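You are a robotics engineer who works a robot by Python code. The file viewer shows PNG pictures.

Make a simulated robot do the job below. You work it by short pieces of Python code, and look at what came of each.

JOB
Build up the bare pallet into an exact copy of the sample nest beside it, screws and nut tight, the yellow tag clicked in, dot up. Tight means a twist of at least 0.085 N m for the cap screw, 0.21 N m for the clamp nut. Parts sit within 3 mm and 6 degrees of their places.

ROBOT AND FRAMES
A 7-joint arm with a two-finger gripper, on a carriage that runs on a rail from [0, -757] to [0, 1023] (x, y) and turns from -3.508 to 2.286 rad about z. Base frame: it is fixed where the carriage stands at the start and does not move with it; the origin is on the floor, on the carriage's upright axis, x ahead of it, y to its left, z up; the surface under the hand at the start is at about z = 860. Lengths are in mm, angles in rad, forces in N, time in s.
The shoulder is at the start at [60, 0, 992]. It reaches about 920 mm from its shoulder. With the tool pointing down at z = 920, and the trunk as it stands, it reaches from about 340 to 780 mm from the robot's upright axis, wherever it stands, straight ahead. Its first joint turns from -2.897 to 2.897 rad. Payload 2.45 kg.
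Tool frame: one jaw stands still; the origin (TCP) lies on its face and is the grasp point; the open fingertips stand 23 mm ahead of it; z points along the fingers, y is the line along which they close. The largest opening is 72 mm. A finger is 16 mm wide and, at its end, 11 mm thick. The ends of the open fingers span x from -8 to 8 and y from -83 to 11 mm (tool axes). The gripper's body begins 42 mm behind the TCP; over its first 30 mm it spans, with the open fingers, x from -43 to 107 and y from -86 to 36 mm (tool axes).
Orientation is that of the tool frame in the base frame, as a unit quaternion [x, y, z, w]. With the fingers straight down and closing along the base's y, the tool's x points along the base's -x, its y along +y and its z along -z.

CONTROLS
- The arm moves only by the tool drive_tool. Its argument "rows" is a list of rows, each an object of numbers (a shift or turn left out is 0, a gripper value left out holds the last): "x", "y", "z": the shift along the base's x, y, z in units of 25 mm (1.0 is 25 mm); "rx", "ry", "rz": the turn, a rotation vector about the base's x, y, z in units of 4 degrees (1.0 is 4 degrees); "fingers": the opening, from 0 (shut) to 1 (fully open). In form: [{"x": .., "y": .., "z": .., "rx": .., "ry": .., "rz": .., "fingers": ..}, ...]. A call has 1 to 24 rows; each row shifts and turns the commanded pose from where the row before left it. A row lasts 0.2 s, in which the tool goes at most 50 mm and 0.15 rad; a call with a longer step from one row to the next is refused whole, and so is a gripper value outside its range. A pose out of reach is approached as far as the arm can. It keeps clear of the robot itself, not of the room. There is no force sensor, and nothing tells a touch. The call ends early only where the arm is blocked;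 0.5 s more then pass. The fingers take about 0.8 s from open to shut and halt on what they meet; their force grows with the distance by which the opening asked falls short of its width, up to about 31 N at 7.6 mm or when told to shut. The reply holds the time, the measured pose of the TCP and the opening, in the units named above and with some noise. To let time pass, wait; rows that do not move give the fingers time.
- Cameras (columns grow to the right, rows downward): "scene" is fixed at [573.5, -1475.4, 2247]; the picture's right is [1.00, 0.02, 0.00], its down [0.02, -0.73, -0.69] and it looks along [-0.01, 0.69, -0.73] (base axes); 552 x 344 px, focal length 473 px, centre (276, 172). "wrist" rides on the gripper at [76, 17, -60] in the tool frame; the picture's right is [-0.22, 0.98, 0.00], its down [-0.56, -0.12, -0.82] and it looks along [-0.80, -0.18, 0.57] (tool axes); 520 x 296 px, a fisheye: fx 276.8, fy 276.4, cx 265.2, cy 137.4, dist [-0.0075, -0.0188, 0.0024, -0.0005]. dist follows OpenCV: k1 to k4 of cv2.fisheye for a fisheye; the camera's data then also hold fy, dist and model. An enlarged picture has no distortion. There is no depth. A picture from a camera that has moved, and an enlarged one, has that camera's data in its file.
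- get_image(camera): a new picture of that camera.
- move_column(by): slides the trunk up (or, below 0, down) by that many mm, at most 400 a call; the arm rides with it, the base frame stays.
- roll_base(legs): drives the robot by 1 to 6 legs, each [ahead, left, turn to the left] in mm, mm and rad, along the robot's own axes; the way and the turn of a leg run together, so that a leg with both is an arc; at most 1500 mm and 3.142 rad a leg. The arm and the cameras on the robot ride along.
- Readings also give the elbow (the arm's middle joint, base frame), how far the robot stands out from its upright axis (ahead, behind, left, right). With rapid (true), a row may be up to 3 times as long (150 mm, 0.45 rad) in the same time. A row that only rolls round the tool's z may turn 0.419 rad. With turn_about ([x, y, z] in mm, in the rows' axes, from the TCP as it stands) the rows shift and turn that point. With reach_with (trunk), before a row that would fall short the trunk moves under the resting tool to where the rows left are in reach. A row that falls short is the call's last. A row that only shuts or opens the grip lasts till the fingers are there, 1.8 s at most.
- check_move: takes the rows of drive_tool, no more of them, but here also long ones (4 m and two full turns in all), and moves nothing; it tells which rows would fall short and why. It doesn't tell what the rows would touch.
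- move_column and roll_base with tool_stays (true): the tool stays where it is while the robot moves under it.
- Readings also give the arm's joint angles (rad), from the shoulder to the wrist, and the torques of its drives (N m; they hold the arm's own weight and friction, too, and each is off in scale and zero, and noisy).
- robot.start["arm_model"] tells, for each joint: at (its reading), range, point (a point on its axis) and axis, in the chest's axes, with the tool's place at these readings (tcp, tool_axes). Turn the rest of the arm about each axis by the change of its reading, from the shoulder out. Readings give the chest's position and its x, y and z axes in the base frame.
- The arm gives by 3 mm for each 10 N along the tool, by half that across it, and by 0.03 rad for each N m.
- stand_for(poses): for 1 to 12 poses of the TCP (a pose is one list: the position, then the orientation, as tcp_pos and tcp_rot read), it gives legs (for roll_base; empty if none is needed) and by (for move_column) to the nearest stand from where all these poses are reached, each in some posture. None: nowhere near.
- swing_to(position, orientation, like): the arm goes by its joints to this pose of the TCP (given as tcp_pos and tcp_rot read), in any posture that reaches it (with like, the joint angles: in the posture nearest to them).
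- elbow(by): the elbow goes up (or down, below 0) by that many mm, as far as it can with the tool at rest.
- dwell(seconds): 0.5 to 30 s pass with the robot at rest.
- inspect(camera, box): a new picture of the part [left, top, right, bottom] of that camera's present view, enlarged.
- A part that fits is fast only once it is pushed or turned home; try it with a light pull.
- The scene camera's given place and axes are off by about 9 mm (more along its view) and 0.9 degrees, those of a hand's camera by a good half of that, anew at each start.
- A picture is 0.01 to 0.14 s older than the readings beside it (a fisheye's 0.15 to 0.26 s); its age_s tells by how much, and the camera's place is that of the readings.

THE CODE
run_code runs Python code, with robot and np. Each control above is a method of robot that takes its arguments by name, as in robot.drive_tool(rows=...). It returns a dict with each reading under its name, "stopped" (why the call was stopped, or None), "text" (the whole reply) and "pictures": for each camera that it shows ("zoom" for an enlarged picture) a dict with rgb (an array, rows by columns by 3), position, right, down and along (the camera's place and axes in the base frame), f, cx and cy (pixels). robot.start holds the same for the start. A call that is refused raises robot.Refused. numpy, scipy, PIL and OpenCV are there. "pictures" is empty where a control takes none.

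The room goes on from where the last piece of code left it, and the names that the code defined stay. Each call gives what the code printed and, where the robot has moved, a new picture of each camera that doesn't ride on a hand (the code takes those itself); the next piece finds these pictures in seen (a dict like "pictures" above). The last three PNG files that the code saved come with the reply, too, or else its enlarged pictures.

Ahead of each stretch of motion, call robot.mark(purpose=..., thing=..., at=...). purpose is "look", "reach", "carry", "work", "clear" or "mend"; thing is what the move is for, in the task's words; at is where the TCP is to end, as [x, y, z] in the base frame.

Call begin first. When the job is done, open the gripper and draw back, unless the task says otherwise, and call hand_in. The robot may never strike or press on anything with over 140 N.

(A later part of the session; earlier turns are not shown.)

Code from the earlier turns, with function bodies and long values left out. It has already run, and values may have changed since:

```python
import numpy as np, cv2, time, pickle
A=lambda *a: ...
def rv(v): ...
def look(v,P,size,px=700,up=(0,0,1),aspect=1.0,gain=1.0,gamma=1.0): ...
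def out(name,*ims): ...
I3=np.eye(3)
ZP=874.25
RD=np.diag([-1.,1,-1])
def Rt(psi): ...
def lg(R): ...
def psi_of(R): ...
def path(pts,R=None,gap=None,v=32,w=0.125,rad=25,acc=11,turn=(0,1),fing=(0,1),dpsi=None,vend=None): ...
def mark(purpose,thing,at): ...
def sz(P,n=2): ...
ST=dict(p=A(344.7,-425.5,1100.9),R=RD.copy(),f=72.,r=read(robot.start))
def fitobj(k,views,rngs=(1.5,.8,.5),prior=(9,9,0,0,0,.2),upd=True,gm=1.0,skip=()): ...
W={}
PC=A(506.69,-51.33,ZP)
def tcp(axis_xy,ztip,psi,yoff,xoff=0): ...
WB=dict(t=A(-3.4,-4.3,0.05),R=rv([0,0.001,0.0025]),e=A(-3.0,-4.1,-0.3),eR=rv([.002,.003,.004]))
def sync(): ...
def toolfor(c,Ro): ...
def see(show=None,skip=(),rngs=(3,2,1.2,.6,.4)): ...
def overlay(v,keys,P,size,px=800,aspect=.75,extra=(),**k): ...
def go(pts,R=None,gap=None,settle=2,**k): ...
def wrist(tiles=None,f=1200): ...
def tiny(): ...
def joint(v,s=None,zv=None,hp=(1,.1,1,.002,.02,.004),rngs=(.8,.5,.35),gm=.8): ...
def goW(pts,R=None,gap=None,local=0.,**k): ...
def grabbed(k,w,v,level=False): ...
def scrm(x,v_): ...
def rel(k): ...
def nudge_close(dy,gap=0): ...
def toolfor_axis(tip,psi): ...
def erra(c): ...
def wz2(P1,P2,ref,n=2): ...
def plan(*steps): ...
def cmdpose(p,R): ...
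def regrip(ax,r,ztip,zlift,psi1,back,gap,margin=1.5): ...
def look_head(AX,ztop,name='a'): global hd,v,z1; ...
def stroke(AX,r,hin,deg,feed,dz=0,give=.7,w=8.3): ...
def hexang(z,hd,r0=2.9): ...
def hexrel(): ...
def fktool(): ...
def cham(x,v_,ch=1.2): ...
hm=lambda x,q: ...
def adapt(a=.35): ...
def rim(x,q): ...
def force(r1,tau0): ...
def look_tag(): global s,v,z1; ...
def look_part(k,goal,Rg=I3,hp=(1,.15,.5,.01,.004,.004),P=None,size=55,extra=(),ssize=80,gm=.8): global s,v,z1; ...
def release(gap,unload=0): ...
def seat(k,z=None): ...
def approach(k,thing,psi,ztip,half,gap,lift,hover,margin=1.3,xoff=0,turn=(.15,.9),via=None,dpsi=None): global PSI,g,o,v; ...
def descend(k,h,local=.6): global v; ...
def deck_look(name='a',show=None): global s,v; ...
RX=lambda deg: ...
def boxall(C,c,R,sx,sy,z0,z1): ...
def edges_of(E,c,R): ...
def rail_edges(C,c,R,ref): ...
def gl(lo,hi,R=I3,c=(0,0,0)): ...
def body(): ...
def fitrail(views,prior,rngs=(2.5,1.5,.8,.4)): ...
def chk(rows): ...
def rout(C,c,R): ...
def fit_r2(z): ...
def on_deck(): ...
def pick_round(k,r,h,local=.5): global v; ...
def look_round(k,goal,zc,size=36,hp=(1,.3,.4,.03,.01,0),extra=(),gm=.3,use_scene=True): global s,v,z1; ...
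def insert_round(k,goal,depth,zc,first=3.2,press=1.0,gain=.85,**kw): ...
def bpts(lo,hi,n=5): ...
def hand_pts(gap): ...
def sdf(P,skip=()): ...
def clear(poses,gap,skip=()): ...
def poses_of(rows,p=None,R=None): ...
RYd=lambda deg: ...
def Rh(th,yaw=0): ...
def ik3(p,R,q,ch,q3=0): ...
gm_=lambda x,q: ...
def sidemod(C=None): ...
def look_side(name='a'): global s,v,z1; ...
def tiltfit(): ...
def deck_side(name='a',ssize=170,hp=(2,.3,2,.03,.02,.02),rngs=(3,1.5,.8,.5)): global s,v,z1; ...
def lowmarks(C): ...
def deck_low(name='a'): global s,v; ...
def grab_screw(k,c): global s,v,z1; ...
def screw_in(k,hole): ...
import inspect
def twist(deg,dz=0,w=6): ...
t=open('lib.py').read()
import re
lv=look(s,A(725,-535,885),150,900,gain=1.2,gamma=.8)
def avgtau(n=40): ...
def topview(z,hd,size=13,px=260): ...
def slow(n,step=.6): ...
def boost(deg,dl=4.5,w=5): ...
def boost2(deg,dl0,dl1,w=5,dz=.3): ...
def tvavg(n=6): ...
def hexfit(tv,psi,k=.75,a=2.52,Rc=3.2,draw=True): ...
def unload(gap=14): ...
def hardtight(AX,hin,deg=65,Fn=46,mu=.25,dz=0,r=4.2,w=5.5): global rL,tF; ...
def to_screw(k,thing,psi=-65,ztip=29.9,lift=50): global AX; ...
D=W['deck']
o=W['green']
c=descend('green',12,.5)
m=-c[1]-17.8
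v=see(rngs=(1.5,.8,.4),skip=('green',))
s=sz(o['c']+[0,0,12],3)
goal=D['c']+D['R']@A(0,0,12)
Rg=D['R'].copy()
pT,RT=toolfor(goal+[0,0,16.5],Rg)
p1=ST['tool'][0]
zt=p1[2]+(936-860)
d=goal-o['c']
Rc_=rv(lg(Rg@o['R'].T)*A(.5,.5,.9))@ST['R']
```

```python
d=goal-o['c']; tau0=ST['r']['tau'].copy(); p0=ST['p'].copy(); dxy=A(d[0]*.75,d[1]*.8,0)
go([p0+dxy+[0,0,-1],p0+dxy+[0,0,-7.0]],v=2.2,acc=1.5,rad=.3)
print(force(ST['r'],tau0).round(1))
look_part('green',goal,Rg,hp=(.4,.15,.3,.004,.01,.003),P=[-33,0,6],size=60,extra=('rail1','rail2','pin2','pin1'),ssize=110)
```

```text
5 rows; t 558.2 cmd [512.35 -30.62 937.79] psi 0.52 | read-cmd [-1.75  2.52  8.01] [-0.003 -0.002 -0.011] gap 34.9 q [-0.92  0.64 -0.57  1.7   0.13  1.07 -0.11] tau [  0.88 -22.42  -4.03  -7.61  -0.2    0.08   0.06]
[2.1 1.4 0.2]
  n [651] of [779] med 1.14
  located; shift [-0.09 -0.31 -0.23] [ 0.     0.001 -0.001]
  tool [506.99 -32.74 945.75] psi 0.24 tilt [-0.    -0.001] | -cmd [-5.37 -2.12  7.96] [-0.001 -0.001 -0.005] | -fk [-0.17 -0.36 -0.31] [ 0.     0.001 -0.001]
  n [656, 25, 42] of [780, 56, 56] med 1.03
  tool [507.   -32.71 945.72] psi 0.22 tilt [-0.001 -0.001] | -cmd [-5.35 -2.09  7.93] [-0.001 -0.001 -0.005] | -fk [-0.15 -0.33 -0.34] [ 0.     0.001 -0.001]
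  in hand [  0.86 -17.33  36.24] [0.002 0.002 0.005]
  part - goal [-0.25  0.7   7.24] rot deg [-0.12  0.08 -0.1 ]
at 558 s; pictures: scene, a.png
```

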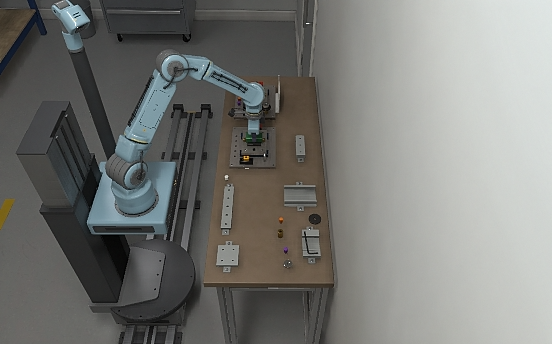

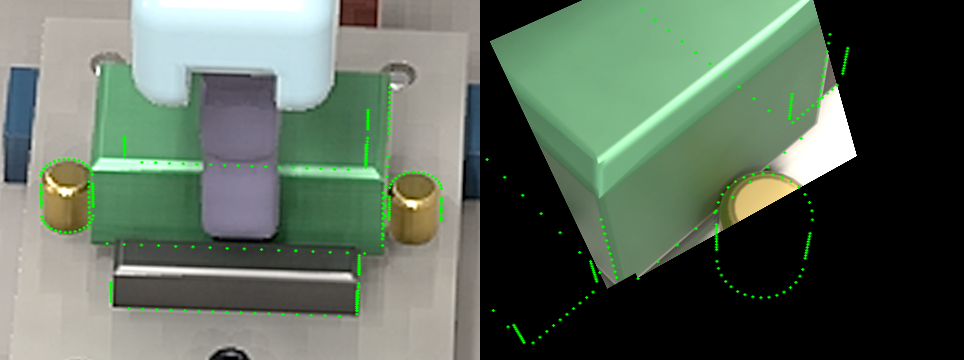

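```python
go([ST['p']+[0.1,-.5,-7.6]],v=3,acc=1.5)
print(force(ST['r'],tau0).round(1))
look_part('green',goal,Rg,hp=(.3,.15,.3,.004,.01,.003),P=[-33,0,10],size=60,extra=('rail1','rail2','pin2','pin1'),ssize=110)
print('tips',ST['tool'][0][2]-23-ZP)
```

```text
5 rows; t 559.7 cmd [512.45 -31.12 930.19] psi 0.52 | read-cmd [-2.15  1.82  8.61] [-0.001 -0.004 -0.011] gap 34.9 q [-0.91  0.65 -0.56  1.72  0.14  1.05 -0.11] tau [  1.91 -21.04  -4.56  -5.03  -0.45  -0.1    0.11]
[-0.7 -2.6 -2.4]
  n [635] of [754] med 1.23
  located; shift [0.42 0.18 0.33] [-0.    -0.002 -0.001]
  tool [507.24 -34.23 939.24] psi 0.17 tilt [ 0.    -0.002] | -cmd [-5.21 -3.11  9.05] [-0.001 -0.002 -0.006] | -fk [0.52 0.11 0.49] [-0.    -0.002 -0.001]
  n [643, 23, 35] of [756, 56, 56] med 1.1
  tool [507.24 -34.23 939.23] psi 0.17 tilt [ 0.    -0.002] | -cmd [-5.21 -3.11  9.04] [-0.001 -0.003 -0.006] | -fk [0.52 0.11 0.47] [-0.    -0.002 -0.001]
  in hand [  0.84 -17.34  36.24] [0.001 0.002 0.005]
  part - goal [ 0.04 -0.8   0.73] rot deg [-0.06 -0.03 -0.15]
tips 41.97928912521718
at 560 s; pictures: scene, a.png
```

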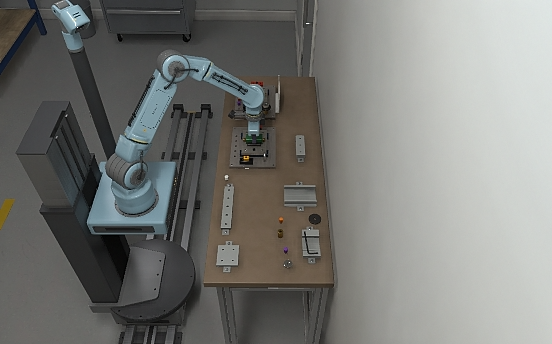

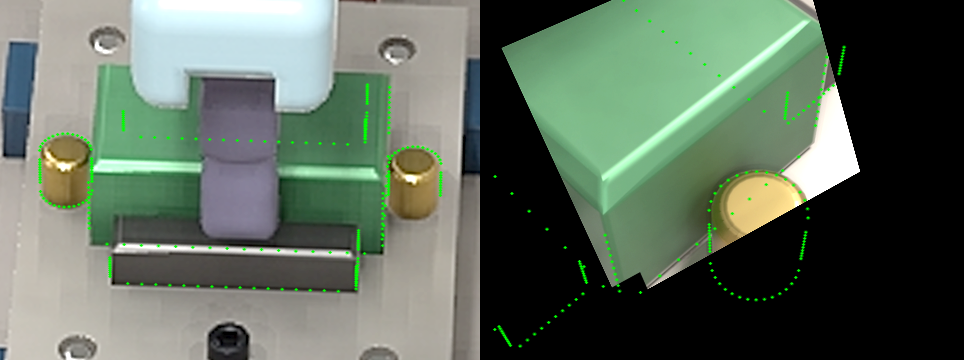

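```python
mark('clear','green block',ST['tool'][0]+[0,0,20])
release(42,.8); W['green']['c']=goal+[0,-.5,0]; W['green']['R']=Rg.copy()
approach('spacer','brass spacer',-90,875,9.95,28,940,17,margin=1.8,dpsi=-90)
o=W['spacer']; z1=wz2(o['c']+[0,0,28],o['c']+[0,0,6],v,1); s=sz(o['c']+[0,0,12],3)
x=fitobj('spacer',[z1,s],prior=(1.5,1.5,0,0,0,0),upd=False)
out('a',overlay(s,['spacer'],o['c']+[0,0,14],60,450,1),overlay(z1,['spacer'],o['c']+[0,0,17],48,450,1,gain=1.2))
```

```text
t 560.6 cmd [512.45 -31.12 930.99] psi 0.52 | read-cmd [-2.25  1.92  7.91] [ 0.001 -0.002 -0.007] gap 42.4 q [-0.91  0.65 -0.56  1.72  0.14  1.05 -0.11] tau [  2.2  -21.83  -5.08  -4.71  -0.57  -0.06   0.06]
23 rows; t 566.0 cmd [ 628.15 -490.02  907.06] psi -89.77 | read-cmd [-0.65  1.62  9.34] [-0.001  0.001 -0.007] gap 28.6 q [-0.14  0.96 -0.9   1.41  0.39  1.35  0.33] tau [  1.76 -25.14  -6.95  -4.97  -0.09   0.03  -0.03]
  n [164] of [197] med 1.01
  located; shift [0.37 0.26 0.44] [ 0.001  0.001 -0.001]
  tool [ 623.58 -492.15  915.61] psi -89.97 tilt [0.003 0.002] | -cmd [-4.56 -2.13  8.55] [ 0.003  0.002 -0.003] | -fk [0.29 0.3  0.42] [ 0.001  0.001 -0.001]
  spacer in tool [ -1.18 -12.4   55.62]
  e [-5.04 -2.81  8.16] [ 0.002  0.    -0.004] t [-4.05 -5.26 -0.06]
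  n [28, 28] of [36, 36] med 0.47
  fit spacer moved [-0.08 -0.04  0.  ] [0. 0. 0.] -> [ 611.01 -493.23  860.  ] yaw 0.00
at 566 s; pictures: scene, b.png, a.png
```

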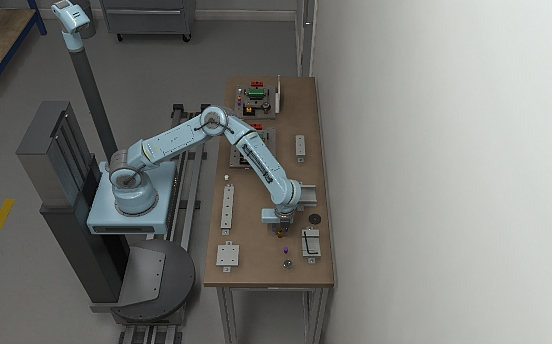

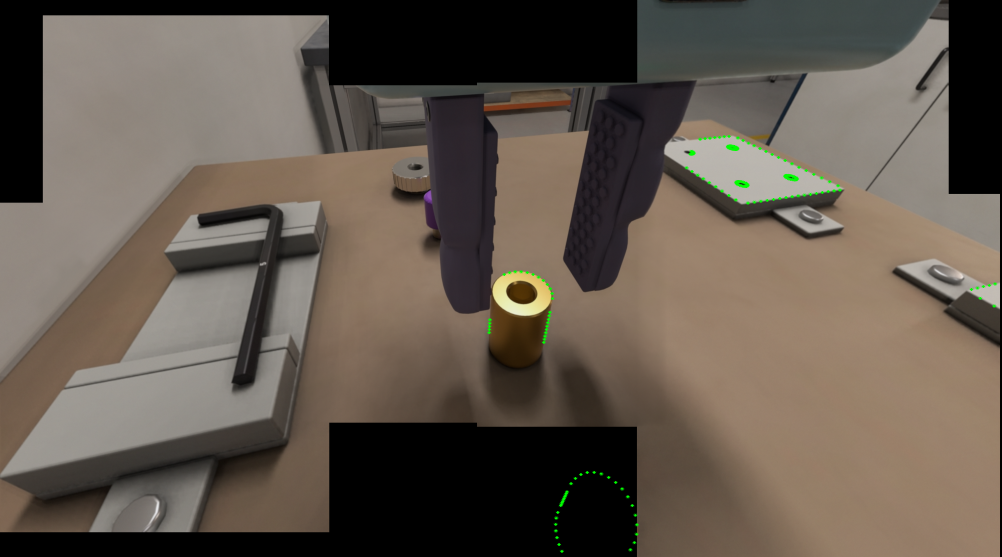

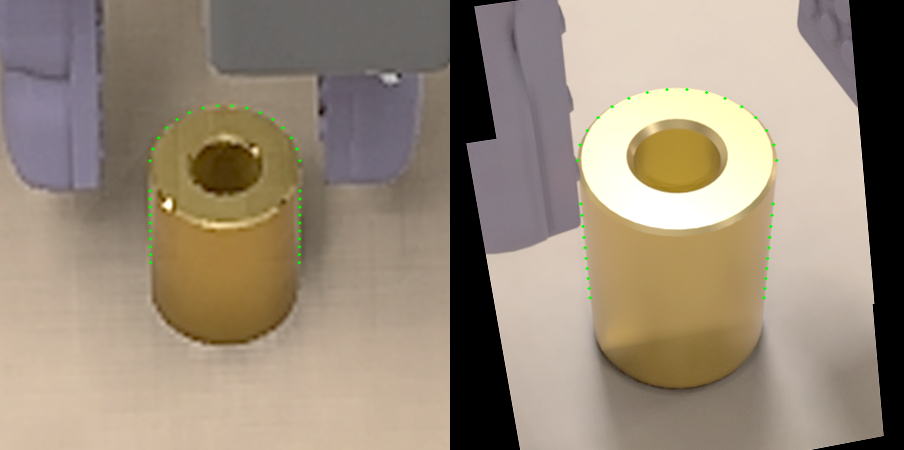

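```python
print(W['pal']['cyls'])
o['cyls']=[(0,0,9.95,0.4,27.4,'tvb')]; o['c'][:2]+=x[:2]*.7; g=tcp(o['c'],875,-90,11.7)
pick_round('spacer',9.95,13,local=.5)
STUD=PC+[44,-86,0]; top=STUD+[0,0,46]
pT,RT=toolfor_axis(top+[0,0,3.5],-90); p1=ST['tool'][0]
mark('carry','brass spacer onto the stud',pT)
zt=p1[2]+(936-860)
goW([[p1[0],p1[1],zt],[pT[0],pT[1],zt],pT],RT,rad=18,acc=6)
look_round('spacer',top,8,size=50,hp=(.7,.2,.5,.005,.01,0),extra=('pal',)); adapt()
```

```text
[(-34, -52, 4, 0, 27, ''), (-34, 52, 4, 0, 27, ''), (34, -52, 4, 0, 27, ''), (34, 52, 4, 0, 27, ''), (44, -86, 4.2, 0, 46, ''), (-18, 95, 3, 0, 10, ''), (18, 95, 3, 0, 10, ''), (-49, -95, 3, 0, 8, ''), (-11, -95, 3, 0, 8, '')]
5 rows; t 567.5 cmd [ 627.54 -490.75  889.65] psi -89.79 | read-cmd [-1.74  1.95  7.85] [ 0.001  0.002 -0.006] gap 28.6 q [-0.14  0.98 -0.88  1.43  0.43  1.31  0.33] tau [  0.99 -25.98  -6.86  -5.13  -0.14   0.13   0.05]
  n [180] of [207] med 0.97
  located; shift [ 0.25  0.86 -0.11] [0.    0.001 0.002]
  tool [ 622.37 -492.94  897.29] psi -90.04 tilt [0.003 0.002] | -cmd [-5.17 -2.2   7.65] [ 0.005  0.003 -0.004] | -fk [ 0.37  0.83 -0.13] [0.    0.001 0.002]
  spacer in tool [ -0.38 -11.27  37.31]
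t 568.8 cmd [ 626.32 -490.75  889.65] psi -89.79 | read-cmd [-0.62  1.95  8.15] [ 0.002  0.004 -0.006] gap 18.8 q [-0.14  0.98 -0.88  1.43  0.43  1.32  0.33] tau [  0.92 -24.89  -6.77  -5.55   0.01   0.07   0.01]
  n [171] of [199] med 0.9
  located; shift [0.5  0.69 1.32] [-0.    -0.005  0.001]
  tool [ 622.52 -493.03  898.65] psi -90.11 tilt [ 0.003 -0.002] | -cmd [-3.79 -2.28  9.  ] [ 0.005 -0.001 -0.005] | -fk [0.87 0.66 1.23] [-0.    -0.005  0.001]
  stood at [ -0.31 -11.56  38.63]
19 rows; t 573.1 cmd [ 565.13 -134.31  954.22] psi -89.78 | read-cmd [-1.53  2.21  7.68] [-0.003  0.002 -0.007] gap 18.8 q [-0.95  0.82 -1.06  1.66  0.4   1.34  0.88] tau [  1.2  -22.05  -7.19  -5.64  -0.07   0.19   0.06]
  n [409] of [467] med 0.99
  located; shift [-0.1   0.97 -0.49] [ 0.001 -0.005 -0.   ]
  tool [ 560.91 -136.01  961.96] psi -90.08 tilt [ 0.002 -0.003] | -cmd [-4.22 -1.7   7.74] [ 0.001 -0.003 -0.005] | -fk [ 0.17  1.01 -0.64] [ 0.001 -0.005 -0.   ]
  n [400, 26, 30] of [455, 52, 52] med 0.85
  tool [ 560.92 -136.02  961.96] psi -90.08 tilt [ 0.002 -0.003] | -cmd [-4.21 -1.7   7.74] [ 0.001 -0.003 -0.005] | -fk [ 0.18  1.01 -0.64] [ 0.001 -0.004 -0.   ]
  in hand [-0.75 -9.46 37.92] [-0.002 -0.007  0.   ]
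  foot - goal [0.89 0.66 3.76] lean deg [-0.27  0.28]
  e [-4.75 -2.42  8.01] [ 0.001 -0.001 -0.004] t [-3.99 -4.91 -0.29]
at 573 s; pictures: scene, a.png
```

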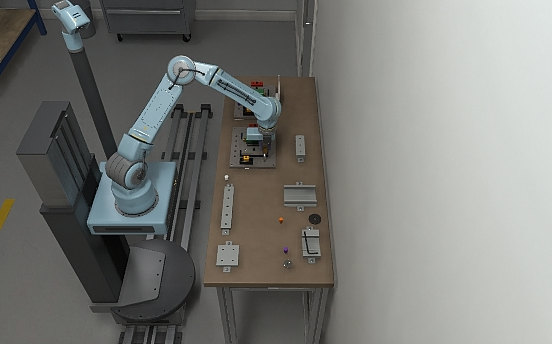

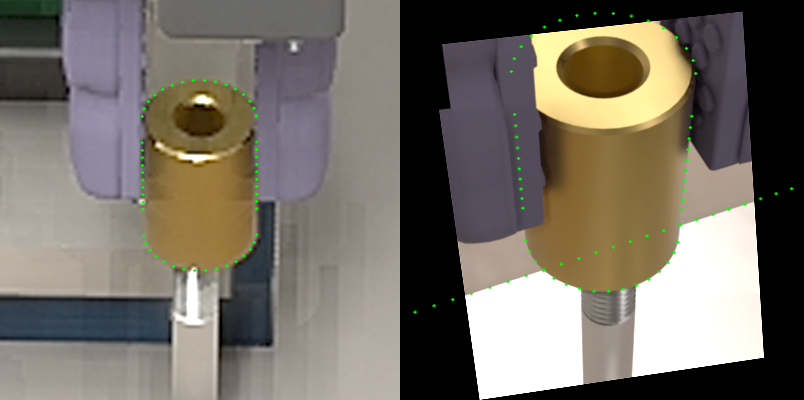

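```python
d=top-o['c']; tau0=ST['r']['tau'].copy(); p0=ST['p'].copy(); dxy=A(d[0],d[1],0)*.85
go([p0+dxy+[0,0,d[2]+1.2],p0+dxy+[0,0,d[2]-3.6]],v=2.2,acc=1.5,rad=.3)
print(force(ST['r'],tau0).round(1))
look_round('spacer',top,8,size=50,hp=(.4,.2,.3,.005,.01,0),extra=('pal',))
```

```text
5 rows; t 574.6 cmd [ 564.38 -134.87  946.86] psi -89.78 | read-cmd [0.32 2.07 8.54] [-0.003  0.002 -0.007] gap 18.8 q [-0.94  0.82 -1.05  1.67  0.41  1.32  0.88] tau [  1.28 -22.34  -7.28  -5.53  -0.09   0.15   0.03]
[-0.6 -0.3  0.6]
  n [401] of [446] med 1.0
  located; shift [-0.38  0.49 -0.08] [-0.001 -0.003  0.   ]
  tool [ 560.14 -136.3   955.22] psi -90.08 tilt [ 0.002 -0.003] | -cmd [-4.24 -1.43  8.36] [ 0.001 -0.002 -0.005] | -fk [-0.18  0.44 -0.09] [-0.001 -0.003  0.   ]
  n [393, 27, 31] of [435, 52, 52] med 0.91
  tool [ 560.14 -136.31  955.21] psi -90.08 tilt [ 0.002 -0.003] | -cmd [-4.24 -1.44  8.35] [ 0.001 -0.002 -0.005] | -fk [-0.18  0.43 -0.1 ] [-0.001 -0.003  0.   ]
  in hand [-0.85 -9.49 38.06] [-0.003 -0.006  0.   ]
  foot - goal [ 0.06  0.27 -3.12] lean deg [-0.32  0.25]
at 575 s; pictures: scene, a.png
```

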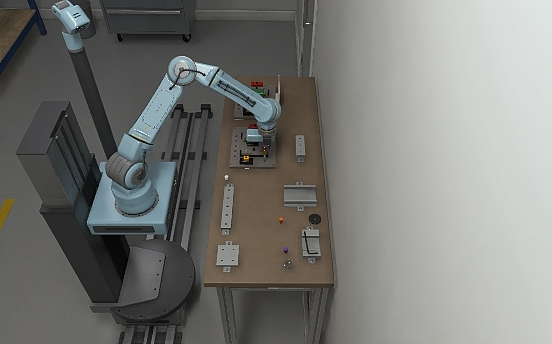

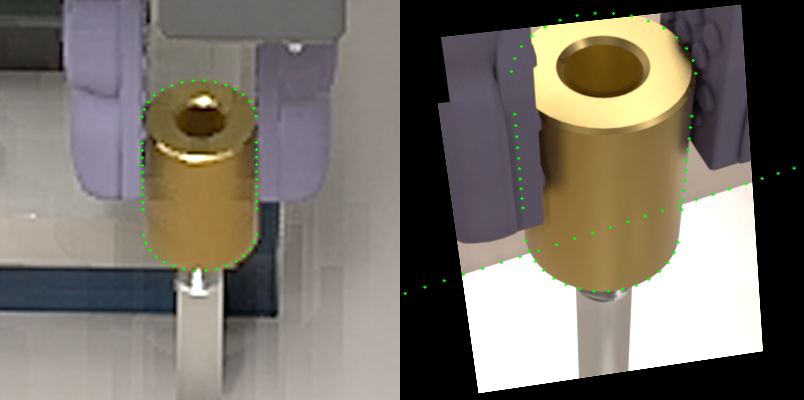

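```python
p1,R1=ST['tool']; clear([(p1-[0,0,43],R1)],26,skip=('spacer','pal'))
go([ST['p']+[0,-.1,-43.5]],v=8,acc=2.5)
print(force(ST['r'],tau0).round(1))
look_round('spacer',STUD,22,size=56,hp=(.4,.2,.3,.005,.01,0),extra=('pal',))
```

```text
clearance {'fix': (10.2, 'deck', 0), 'mov': (9.5, 'deck', 0), 'block': (46.9, 'scrA', 0), 'ring': (65.1, 'green', 0), 'cam': (50.0, 'green', 0), 'wrist': (127.2, 'green', 0)}
9 rows; t 576.9 cmd [ 564.38 -134.97  903.36] psi -89.78 | read-cmd [-1.28  3.27  9.24] [-0.003  0.002 -0.007] gap 18.8 q [-0.93  0.89 -1.02  1.71  0.52  1.25  0.85] tau [  0.76 -21.81  -7.46  -4.58  -0.06   0.13   0.07]
[-2.7 -0.7  0.2]
  n [315] of [342] med 1.08
  located; shift [-0.23  0.29 -0.68] [ 0.001 -0.004  0.   ]
  tool [ 560.23 -136.68  912.52] psi -90.05 tilt [ 0.004 -0.003] | -cmd [-4.14 -1.7   9.16] [ 0.003 -0.003 -0.005] | -fk [ 0.03  0.31 -0.79] [ 0.001 -0.004  0.   ]
  n [320, 14, 23] of [340, 52, 52] med 0.93
  tool [ 560.23 -136.68  912.51] psi -90.05 tilt [ 0.004 -0.003] | -cmd [-4.15 -1.71  9.15] [ 0.003 -0.003 -0.005] | -fk [ 0.02  0.31 -0.8 ] [ 0.001 -0.004  0.   ]
  in hand [-0.85 -9.53 38.18] [-0.002 -0.006  0.   ]
  foot - goal [ 0.13 -0.03  0.05] lean deg [-0.29  0.13]
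at 577 s; pictures: scene, a.png
```

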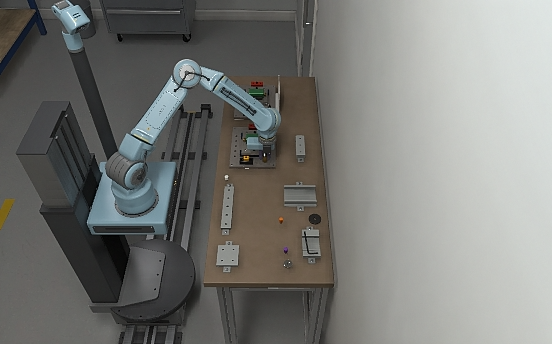

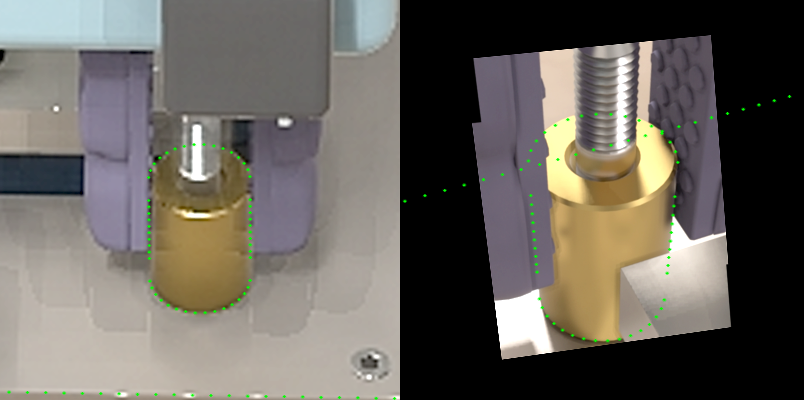

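```python
o=W['washer']; s=sz(o['c'],3); s2=sz(STUD+[0,300,30],3); s3=sz(W['nut']['c']+[0,0,8],3)
o['cyls']=[(0,0,23.5,0.7,5.3,'tb')]
for ps in (-20,-10,0,10,20):
    print(ps,end=' '); clear([(tcp(o['c'],862,ps,25.5),Rt(ps))],56,skip=('washer',))
print([k for k in W]); 
out('a',overlay(s,['washer'],o['c']+[0,0,3],70,420,1),look(s2,STUD+[0,300,32],70,420).img,look(s3,W['nut']['c']+[0,0,8],45,420).img)
```

```text
-20   clearance {'fix': (2.0, 'table', 0), 'mov': (-6.4, 'key', 0), 'block': (0.6, 'wall', 0), 'ring': (6.5, 'wall', 0), 'cam': (61.0, 'stand', 0), 'wrist': (-9.2, 'wall', 0)}
-10   clearance {'fix': (2.0, 'table', 0), 'mov': (-6.9, 'key', 0), 'block': (5.6, 'wall', 0), 'ring': (10.8, 'wall', 0), 'cam': (61.0, 'stand', 0), 'wrist': (-4.5, 'wall', 0)}
0   clearance {'fix': (2.0, 'table', 0), 'mov': (-6.2, 'key', 0), 'block': (12.2, 'wall', 0), 'ring': (15.2, 'wall', 0), 'cam': (61.4, 'stand', 0), 'wrist': (-0.6, 'wall', 0)}
10   clearance {'fix': (2.0, 'table', 0), 'mov': (-6.9, 'key', 0), 'block': (14.5, 'wall', 0), 'ring': (19.7, 'wall', 0), 'cam': (62.2, 'orange', 0), 'wrist': (3.8, 'wall', 0)}
20   clearance {'fix': (2.0, 'table', 0), 'mov': (-5.5, 'key', 0), 'block': (16.8, 'wall', 0), 'ring': (24.0, 'wall', 0), 'cam': (57.3, 'orange', 0), 'wrist': (8.1, 'wall', 0)}
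['sq', 'lg', 'sh', 'rB', 'rA', 'red', 'deck', 'pal', 'green', 'holder', 'rail1', 'rail2', 'smp', 'scrC', 'scrB', 'scrA', 'white', 'purple', 'orange', 'pin1', 'pin2', 'spacer', 'nut', 'washer', 'tag', 'stand', 'key', 'sign']
at 577 s; pictures: a.png
```

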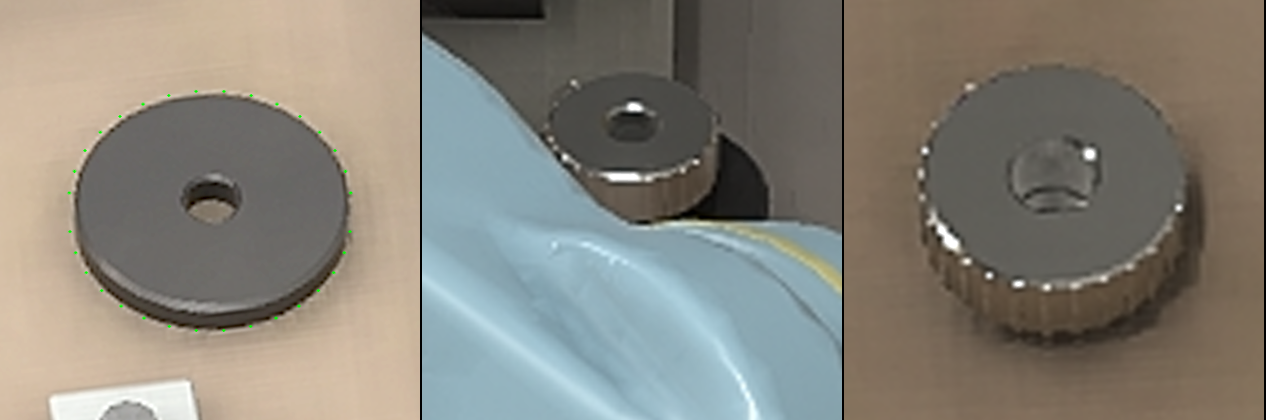

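```python
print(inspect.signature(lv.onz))
for nm,uv,z in (('sup far right',(521,190),874),('sup far left',(178,232),874),('tab far right',(400,143),862.5),('tab far left',(265,158),862.5),('sup near right',(627,714),874),('sup near left',(270,762),874)):
    print(nm,np.round(lv.onz(A(*uv),z),1))
x=fitobj('washer',[s],prior=(2,2,0,0,0,0),upd=False)
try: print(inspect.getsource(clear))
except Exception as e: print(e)
m=re.search(r'^def clear\(.*?(?=^\S)',t,re.S|re.M); print(m.group(0) if m else None)
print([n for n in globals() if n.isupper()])
s4=sz(A(770,-420,880),2); lw=look(s4,A(765,-420,870),160,700,gain=1.2)
P=np.array([[792,y,860] for y in range(-500,-340,8)]); uv=lw.proj(P); im=lw.img.copy()
for u_,v_ in uv:
    if 2<u_<697 and 2<v_<697: im[int(v_)-1:int(v_)+2,int(u_)-1:int(u_)+2]=(255,0,0)
out('a',im)
```

```text
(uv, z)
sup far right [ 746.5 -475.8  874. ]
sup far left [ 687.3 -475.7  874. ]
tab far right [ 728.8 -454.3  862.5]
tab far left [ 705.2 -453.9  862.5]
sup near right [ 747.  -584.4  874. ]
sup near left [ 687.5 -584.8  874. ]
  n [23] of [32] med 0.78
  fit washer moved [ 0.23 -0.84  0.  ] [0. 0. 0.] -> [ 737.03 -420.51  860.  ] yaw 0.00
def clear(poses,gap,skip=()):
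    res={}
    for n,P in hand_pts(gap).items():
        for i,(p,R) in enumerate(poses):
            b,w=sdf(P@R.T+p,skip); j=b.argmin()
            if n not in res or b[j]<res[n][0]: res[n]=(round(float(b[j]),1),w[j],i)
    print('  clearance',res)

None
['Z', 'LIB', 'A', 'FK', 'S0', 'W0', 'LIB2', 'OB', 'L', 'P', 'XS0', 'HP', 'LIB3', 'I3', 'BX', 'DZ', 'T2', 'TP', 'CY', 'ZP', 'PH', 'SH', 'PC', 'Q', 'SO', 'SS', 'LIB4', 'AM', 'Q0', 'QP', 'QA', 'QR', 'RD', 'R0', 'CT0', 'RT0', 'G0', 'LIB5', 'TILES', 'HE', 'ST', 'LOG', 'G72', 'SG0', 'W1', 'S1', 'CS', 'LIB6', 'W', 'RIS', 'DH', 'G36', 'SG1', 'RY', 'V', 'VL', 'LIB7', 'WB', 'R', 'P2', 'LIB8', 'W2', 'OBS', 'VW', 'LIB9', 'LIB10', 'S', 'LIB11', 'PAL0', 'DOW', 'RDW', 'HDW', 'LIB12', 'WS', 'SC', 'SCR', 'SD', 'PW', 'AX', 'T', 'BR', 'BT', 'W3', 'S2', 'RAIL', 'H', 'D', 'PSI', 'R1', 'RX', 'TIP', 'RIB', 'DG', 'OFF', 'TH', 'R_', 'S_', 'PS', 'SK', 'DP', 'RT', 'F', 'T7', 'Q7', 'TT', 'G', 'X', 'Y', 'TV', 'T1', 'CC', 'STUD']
at 577 s; pictures: a.png
```

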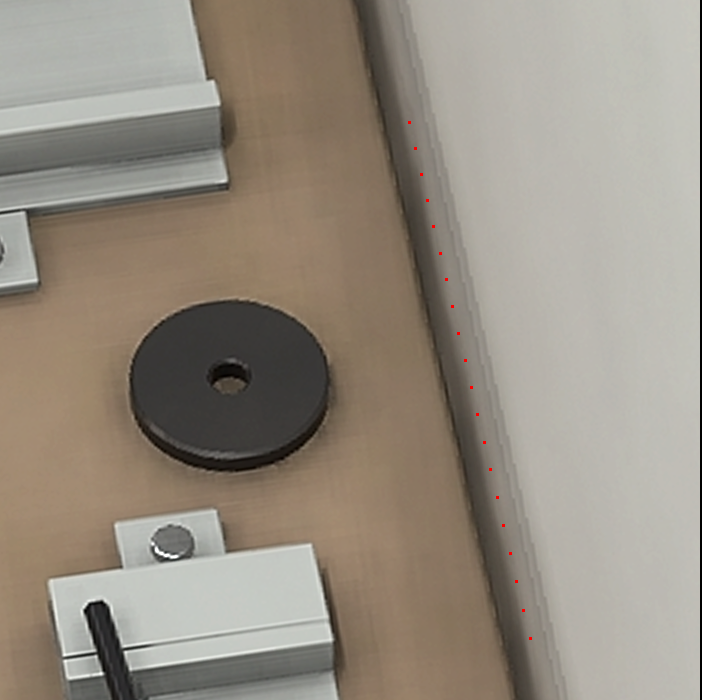

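```python
W['key']['c']=A(717.1,-530.2,860.); W['key']['boxes']=[(0,0,59.4,109,0,14,'t'),(0,0,24,152,0,5,''),(0,0,50,100,14,20,'')]
o=W['washer']; o['cyls']=[(0,0,23.05,0.5,5.0,'tb')]; fitobj('washer',[s],prior=(2,2,0,0,0,0))
RW=Rt(25)@rv([0,np.radians(-4),0])
def gW(zt=862.5,m=2.2): return A(o['c'][0],o['c'][1],zt)-RW@A(0,-(23+m),23)
clear([(gW(),RW),(gW()+[0,0,14],RW)],55,skip=('washer',))
mark('clear','brass spacer',ST['tool'][0]+[0,0,45])
release(25,.6); W['spacer']['c']=STUD.copy(); W['spacer']['R']=I3.copy(); W['spacer']['cyls']=[(0,0,9.95,0.4,27.4,'')]
g=gW(); p1,R1=ST['tool']; b=R1@A(0,1.2,0); zt=936+23
mark('reach','black washer',g)
pts=[p1+b+[0,0,4],[p1[0]+b[0],p1[1]+b[1],zt+4],[g[0]-25,g[1]+10,zt-12],g+[-3,0,30],g+[0,0,12]]
rows=path([A(p)-WB['e'] for p in pts],WB['eR'].T@RW,gap=55,fing=(.3,1),rad=20,turn=(.2,.72),acc=6,dpsi=115)
clear([(p+WB['e'],R) for p,R in poses_of(rows)[2:]],55,skip=('washer','spacer','pal'))
print(len(rows)); tiny()
```

```text
n [32] of [32] med 0.17
  fit washer moved [ 0.3  -0.09  0.  ] [0. 0. 0.] -> [ 737.11 -419.77  860.  ] yaw 0.00
  clearance {'fix': (1.9, 'table', 0), 'mov': (1.9, 'table', 0), 'block': (16.9, 'wall', 1), 'ring': (33.8, 'wall', 1), 'cam': (49.7, 'orange', 0), 'wrist': (22.5, 'wall', 0)}
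t 577.6 cmd [ 564.38 -134.97  903.96] psi -89.78 | read-cmd [-1.18  3.27  8.64] [-0.003  0.002 -0.007] gap 24.7 q [-0.93  0.89 -1.02  1.71  0.52  1.25  0.85] tau [  0.82 -22.82  -7.28  -4.82   0.     0.04   0.08]
  clearance {'fix': (22.0, 'table', 25), 'mov': (15.4, 'key', 25), 'block': (21.6, 'wall', 25), 'ring': (38.5, 'wall', 25), 'cam': (69.8, 'orange', 25), 'wrist': (27.3, 'wall', 25)}
28
at 578 s; pictures: scene, a.png
```

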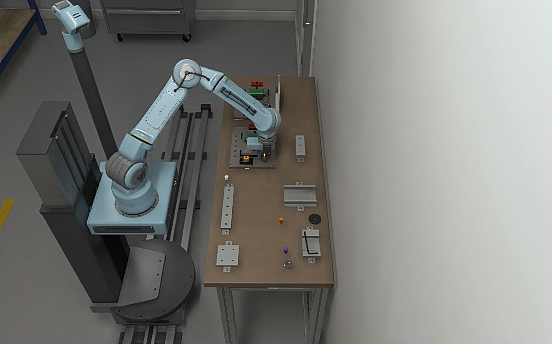

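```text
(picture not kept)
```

```python
goW(pts,RW,gap=55,fing=(.3,1),rad=20,turn=(.2,.72),acc=6,dpsi=115)
v=see(show='b'); rel('washer'); adapt()
s=sz(o['c'],3); x=fitobj('washer',[v,s],prior=(2,2,0,0,0,0),upd=False)
out('a',overlay(s,['washer'],o['c']+[0,0,3],90,450,1),overlay(v,['washer'],o['c']+[0,0,3],80,450,1,gain=1.2))
```

```text
28 rows; t 584.1 cmd [ 729.76 -395.19  889.43] psi 25.25 | read-cmd [-0.86  2.09  8.17] [-0.004  0.002 -0.011] gap 54.9 q [ 0.    1.   -0.35  1.05  0.01  1.29 -1.14] tau [  1.33 -29.18  -3.38  -6.98  -0.05  -0.26   0.09]
  n [49] of [49] med 0.76
  located; shift [ 1.86 -0.46 -2.14] [ 0.006  0.001 -0.008]
  tool [ 727.06 -397.41  895.37] psi 24.49 tilt [ 0.031 -0.058] | -cmd [-2.7  -2.22  5.93] [ 0.003  0.004 -0.013] | -fk [ 1.91 -0.79 -2.15] [ 0.006  0.001 -0.008]
  washer in tool [  2.46 -24.65  35.18]
  e [-4.03 -2.35  7.28] [ 0.002  0.001 -0.007] t [-3.32 -5.19 -1.04]
  n [28, 16] of [32, 32] med 0.69
  fit washer moved [0.   0.03 0.  ] [0. 0. 0.] -> [ 737.11 -419.74  860.  ] yaw 0.00
at 584 s; pictures: scene, b.png, a.png
```

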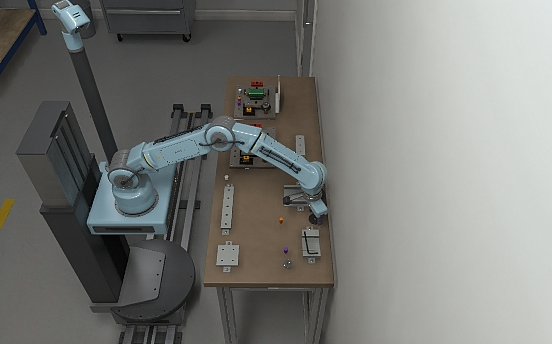

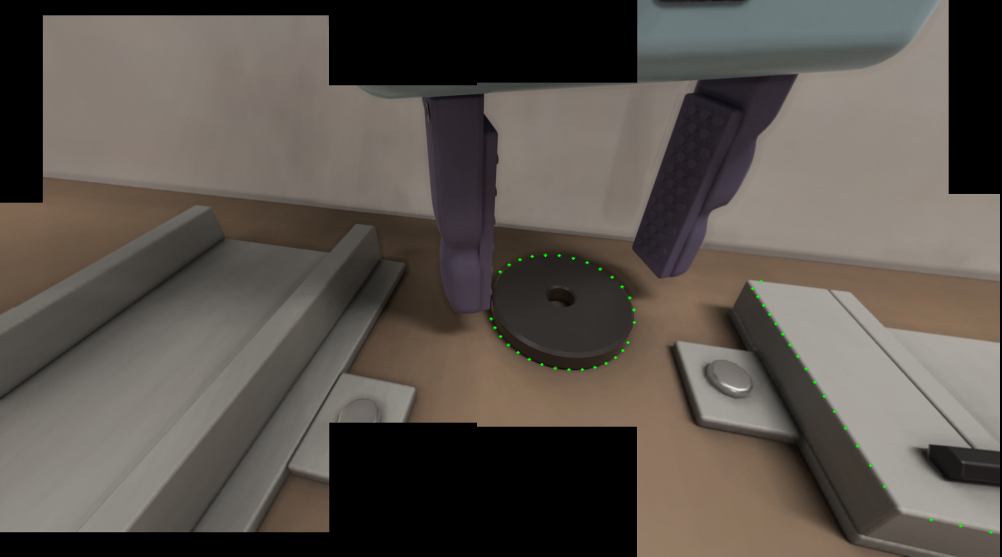

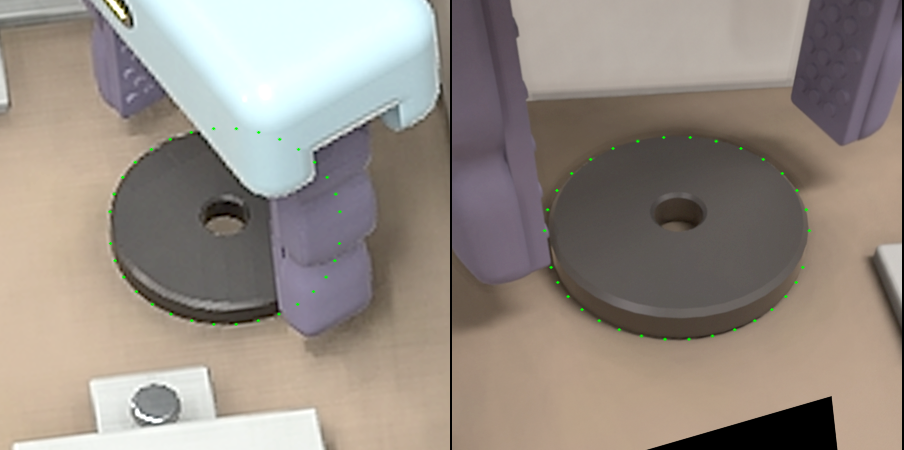

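```python
WB['e']=A(-4.5,-2.4,8.0); WB['t']=A(-3.85,-5.0,-.35); WB['eR']=rv([.001,0,-.005])
W['key']['boxes']=[(0,0,59.4,109,0,14,''),(0,0,24,152,0,5,''),(0,0,50,100,14,20,'')]
o['cyls']=[(0,0,22.9,0.3,5.0,'b'),(0,0,22.1,5,6,'t')]
pf,Rf=fktool(); print('fk',pf.round(2),'washer in tool',((o['c']-pf)@Rf).round(2))
g=gW(862.3,2.0); d=g-pf; print(d.round(2))
go([ST['p']+[d[0],d[1],-3],ST['p']+d],v=4,acc=2,rad=1)
pf,Rf=fktool(); print('fk',pf.round(2),'washer in tool',((o['c']-pf)@Rf).round(2),'tip z',(pf+Rf@A(0,0,23))[2].round(2))
v=see(rngs=(1.5,.8,.4)); rel('washer'); s=sz(o['c'],3)
out('a',overlay(s,['washer'],o['c']+[0,0,3],90,450,1),overlay(v,['washer'],o['c']+[0,0,3],80,560,.8,gain=1.2))
```

```text
fk [ 725.28 -396.71  897.45] washer in tool [  1.44 -25.84  37.47]
[ -0.2   -1.08 -12.21]
5 rows; t 585.6 cmd [ 729.56 -396.27  877.23] psi 25.25 | read-cmd [-1.56  0.97  8.57] [-0.004  0.002 -0.011] gap 54.9 q [ 0.01  1.01 -0.35  1.06  0.02  1.26 -1.14] tau [  1.51 -29.63  -3.06  -7.56  -0.1   -0.16   0.07]
fk [ 725.11 -398.57  885.15] washer in tool [ -0.34 -24.24  25.26] tip z 862.2
  n [20] of [20] med 1.13
  located; shift [ 1.16  0.43 -0.61] [0.001 0.002 0.002]
  tool [ 726.12 -397.95  884.37] psi 25.00 tilt [ 0.027 -0.057] | -cmd [-3.44 -1.68  7.14] [-0.002  0.006 -0.004] | -fk [ 1.01  0.62 -0.78] [0.001 0.002 0.002]
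  washer in tool [  0.79 -24.43  24.36]
at 586 s; pictures: scene, a.png
```

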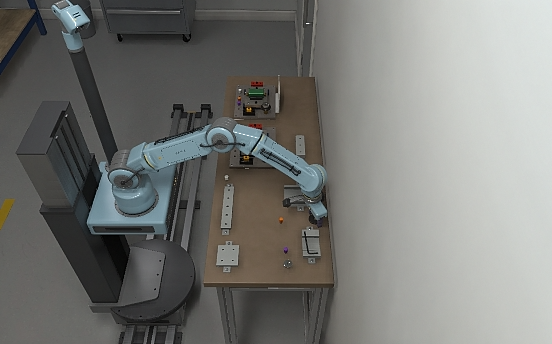

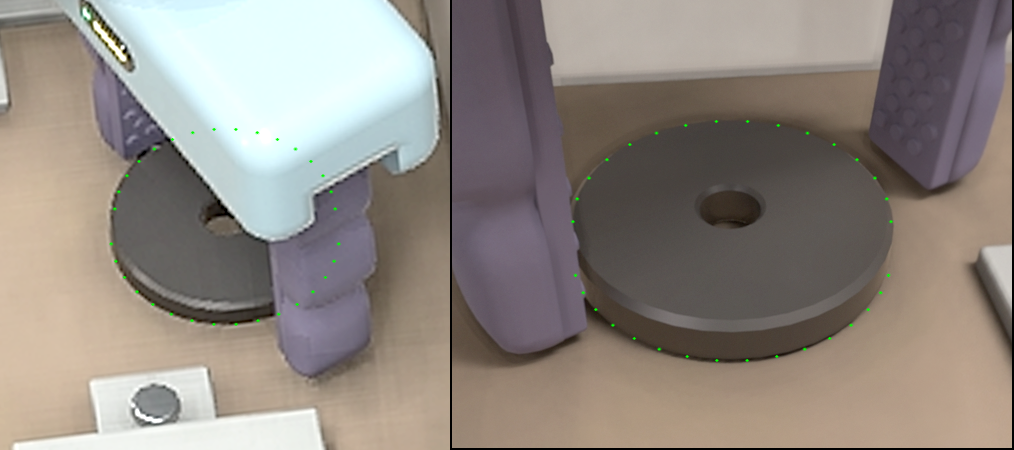

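```python
nudge_close(1.2); assert 43<ST['r']['gap']<47.5
v=see(rngs=(1.5,.8,.4),skip=()); p,R=ST['tool']; pf,Rf=fktool(); c=((o['c']-p)@R+(o['c']-pf)@Rf)/2; print('stood at',c.round(2))
ST['held']='washer'; ST['hand']=(A(c[0],-22.55,c[2]),rv([0,lg(Rf.T@Rt(psi_of(Rf)))[1],0])@RD); sync()
print(lg(o['R']).round(4))
mark('carry','black washer onto the stud',toolfor_axis(top+[0,0,3.5],25)[0])
go([ST['p']+[-1,0,8],ST['p']+[-8,3,32]],v=12,acc=4,rad=5,settle=2)
v=see(rngs=(1.5,.8,.4)); s=sz(o['c'],3); ST['tool']=fktool(); sync()
out('a',overlay(s,['washer'],o['c']+[0,0,3],90,450,1),overlay(v,['washer'],o['c']+[0,0,3],80,560,.8,gain=1.2))
```

```text
t 587.2 cmd [ 730.07 -397.36  877.23] psi 25.25 | read-cmd [-0.47  3.06  8.87] [-0.004  0.002 -0.011] gap 44.1 q [ 0.01  1.02 -0.34  1.05  0.02  1.26 -1.14] tau [  1.17 -29.38  -3.23  -7.58  -0.09  -0.11   0.08]
  n [16] of [16] med 1.15
  located; shift [ 1.28 -1.16 -0.43] [-0.002  0.001 -0.004]
  tool [ 727.4  -400.65  885.19] psi 24.65 tilt [ 0.026 -0.059] | -cmd [-2.67 -3.29  7.96] [-0.002  0.004 -0.011] | -fk [ 1.27 -1.56 -0.54] [-0.002  0.001 -0.004]
stood at [  0.6  -22.4   25.49]
[-0.002  0.002  0.43 ]
6 rows; t 588.9 cmd [ 722.07 -394.36  909.23] psi 25.25 | read-cmd [-0.67  2.26  6.57] [-0.002  0.001 -0.007] gap 44.1 q [-0.01  0.96 -0.38  1.08  0.02  1.31 -1.17] tau [  1.1  -28.8   -3.53  -8.43  -0.11  -0.14   0.12]
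Traceback (most recent call last):
  File "code192", line 8, in <module>
    v=see(rngs=(1.5,.8,.4)); s=sz(o['c'],3); ST['tool']=fktool(); sync()
ValueError: cannot convert float NaN to integer
at 589 s; pictures: scene, 2574_zoom.png, 2575_zoom.png, 2576_zoom.png
```

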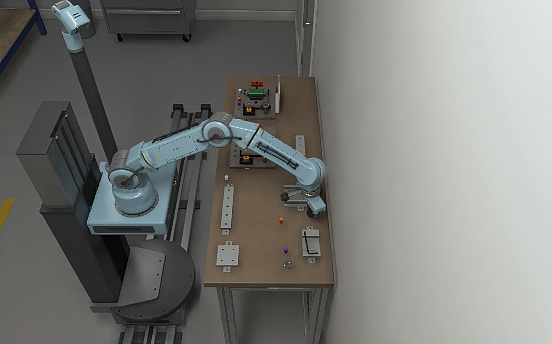

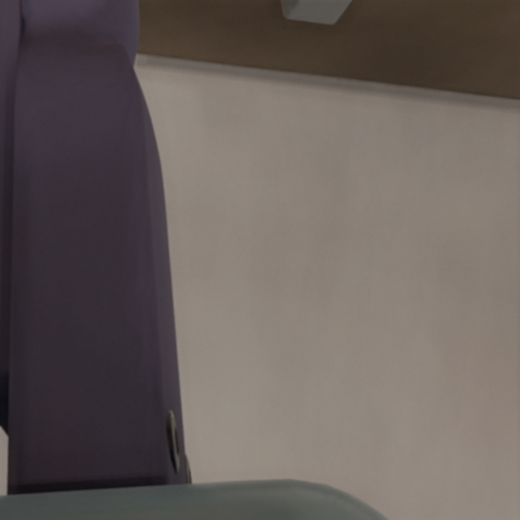

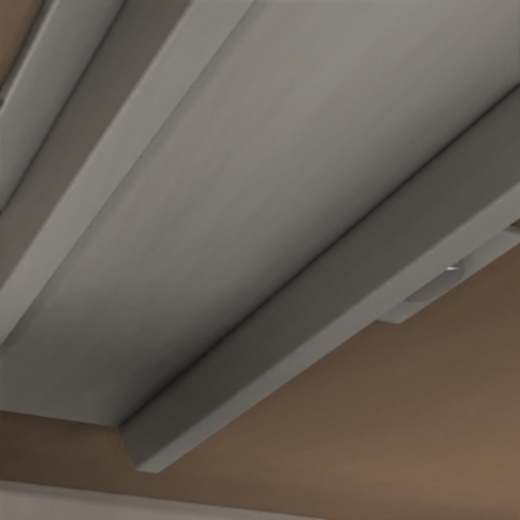

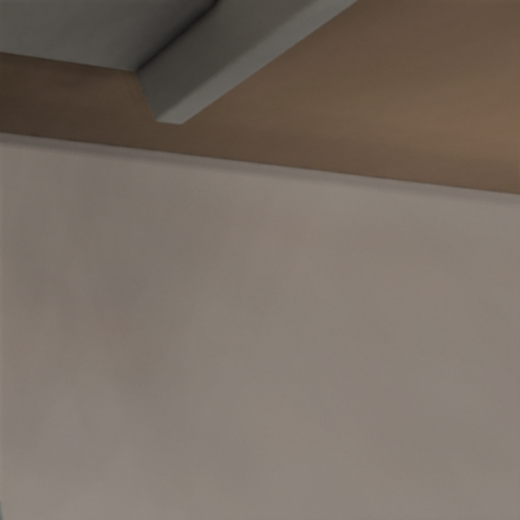

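```python
ST['tool']=fktool(); ST['e']=WB['e'].copy(); ST['eR']=WB['eR'].copy(); print(WB['e'],WB['t'],ST['hand']); sync()
v=wrist(); s=sz(o['c'],3)
out('a',overlay(s,['washer'],o['c']+[0,0,3],90,450,1),overlay(v,['washer'],o['c']+[0,0,3],80,560,.8,gain=1.2))
```

```text
[-4.5 -2.4  8. ] [-3.85 -5.   -0.35] (array([  0.604, -22.55 ,  25.489]), array([[-0.998,  0.   , -0.066],
       [ 0.   ,  1.   ,  0.   ],
       [ 0.066,  0.   , -0.998]]))
at 589 s; pictures: a.png
```

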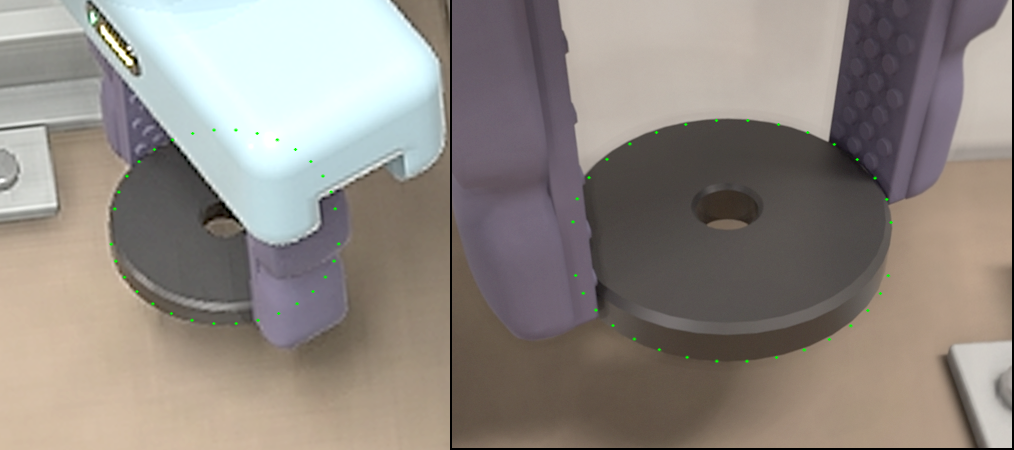

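```python
o['holes']=[(0,0,6,4.95)]
pT,RT=toolfor_axis(top+[0,0,3.5],25); p1=ST['tool'][0]; zt=pT[2]+12
goW([[p1[0]-25,p1[1]+20,zt],[pT[0],pT[1],zt],pT],RT,rad=25,acc=6)
def look_washer(goal,hp=(.7,.3,.5,.004,.01,0)):
    global v,s,z1
    v=see(rngs=(2,1.2,.6,.4)); s=sz(o['c'],3); z1=joint(v,s,None,hp=hp,rngs=(1.2,.8,.5,.35),gm=.6); erra(goal)
    out('a',overlay(s,['washer','deck'],o['c']+[0,0,0],80,450,1),overlay(v,['washer','deck'],o['c']+[0,0,-3],70,560,.8,gain=1.2))
look_washer(top); adapt()
```

```text
17 rows; t 592.8 cmd [ 544.68 -114.95  941.22] psi 25.29 | read-cmd [0.12 2.05 8.48] [-0.001 -0.002 -0.01 ] gap 44.1 q [-0.66  0.57 -0.44  1.77  0.09  0.94 -0.61] tau [  1.45 -21.56  -3.35  -6.91  -0.17  -0.13   0.02]
  n [318] of [442] med 0.88
  located; shift [ 0.06  0.25 -0.18] [-0.004 -0.001 -0.004]
  tool [ 541.69 -116.61  950.33] psi 24.75 tilt [ 0.024 -0.059] | -cmd [-2.99 -1.66  9.11] [-0.003  0.001 -0.01 ] | -fk [ 0.14 -0.22 -0.19] [-0.004 -0.001 -0.004]
  n [319, 47, 22] of [437, 56, 56] med 0.88
  tool [ 541.69 -116.61  950.33] psi 24.75 tilt [ 0.024 -0.059] | -cmd [-2.99 -1.67  9.11] [-0.003  0.001 -0.01 ] | -fk [ 0.14 -0.22 -0.19] [-0.004 -0.001 -0.004]
  in hand [  0.28 -22.02  25.33] [0.001 0.063 0.   ]
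  foot - goal [1.46 1.2  4.86] lean deg [-0.15  0.2 ]
  e [-3.97 -2.14  8.39] [-0.     0.    -0.007] t [-3.8  -5.08 -0.42]
at 593 s; pictures: scene, a.png
```

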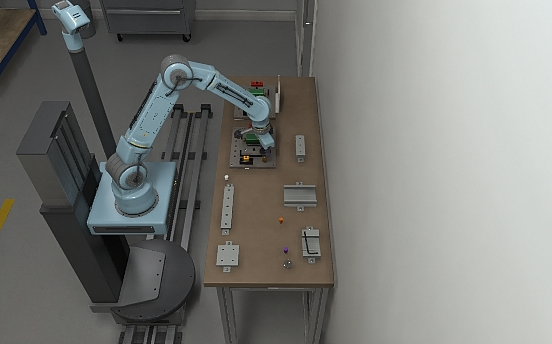

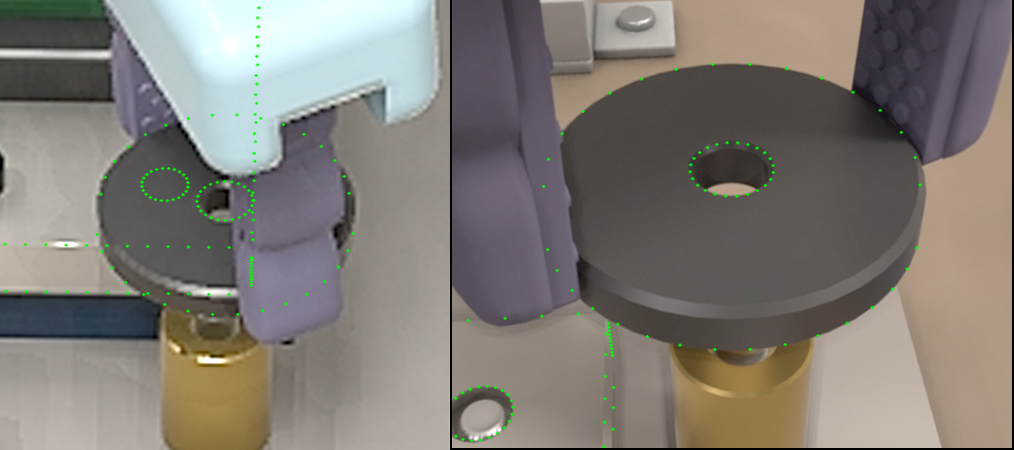

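```python
d=top-o['c']; tau0=ST['r']['tau'].copy()
go([ST['p']+[d[0]*.85,d[1]*.85,d[2]+1.6]],v=3,acc=2,settle=3)
look_washer(top,hp=(.4,.2,.3,.004,.008,0))
```

```text
3 rows; t 594.1 cmd [ 543.44 -115.97  937.97] psi 25.29 | read-cmd [0.26 1.27 8.03] [-0.001  0.    -0.01 ] gap 44.1 q [-0.66  0.57 -0.44  1.78  0.09  0.93 -0.61] tau [  0.48 -21.64  -2.8   -6.9   -0.13  -0.15   0.01]
  n [337] of [472] med 0.93
  located; shift [-0.35  0.53 -0.72] [-0.005  0.001 -0.001]
  tool [ 539.44 -117.81  947.28] psi 24.74 tilt [ 0.024 -0.059] | -cmd [-4.   -1.85  9.32] [-0.003  0.001 -0.01 ] | -fk [-0.4   0.21 -0.87] [-0.005  0.001 -0.001]
  n [335, 47, 22] of [473, 56, 56] med 0.89
  tool [ 539.42 -117.8   947.28] psi 24.73 tilt [ 0.024 -0.059] | -cmd [-4.02 -1.83  9.32] [-0.003  0.001 -0.01 ] | -fk [-0.41  0.22 -0.87] [-0.005  0.001 -0.001]
  in hand [  0.3  -22.    25.31] [0.001 0.063 0.   ]
  foot - goal [-0.86  0.02  1.82] lean deg [-0.13  0.22]
at 594 s; pictures: scene, a.png
```

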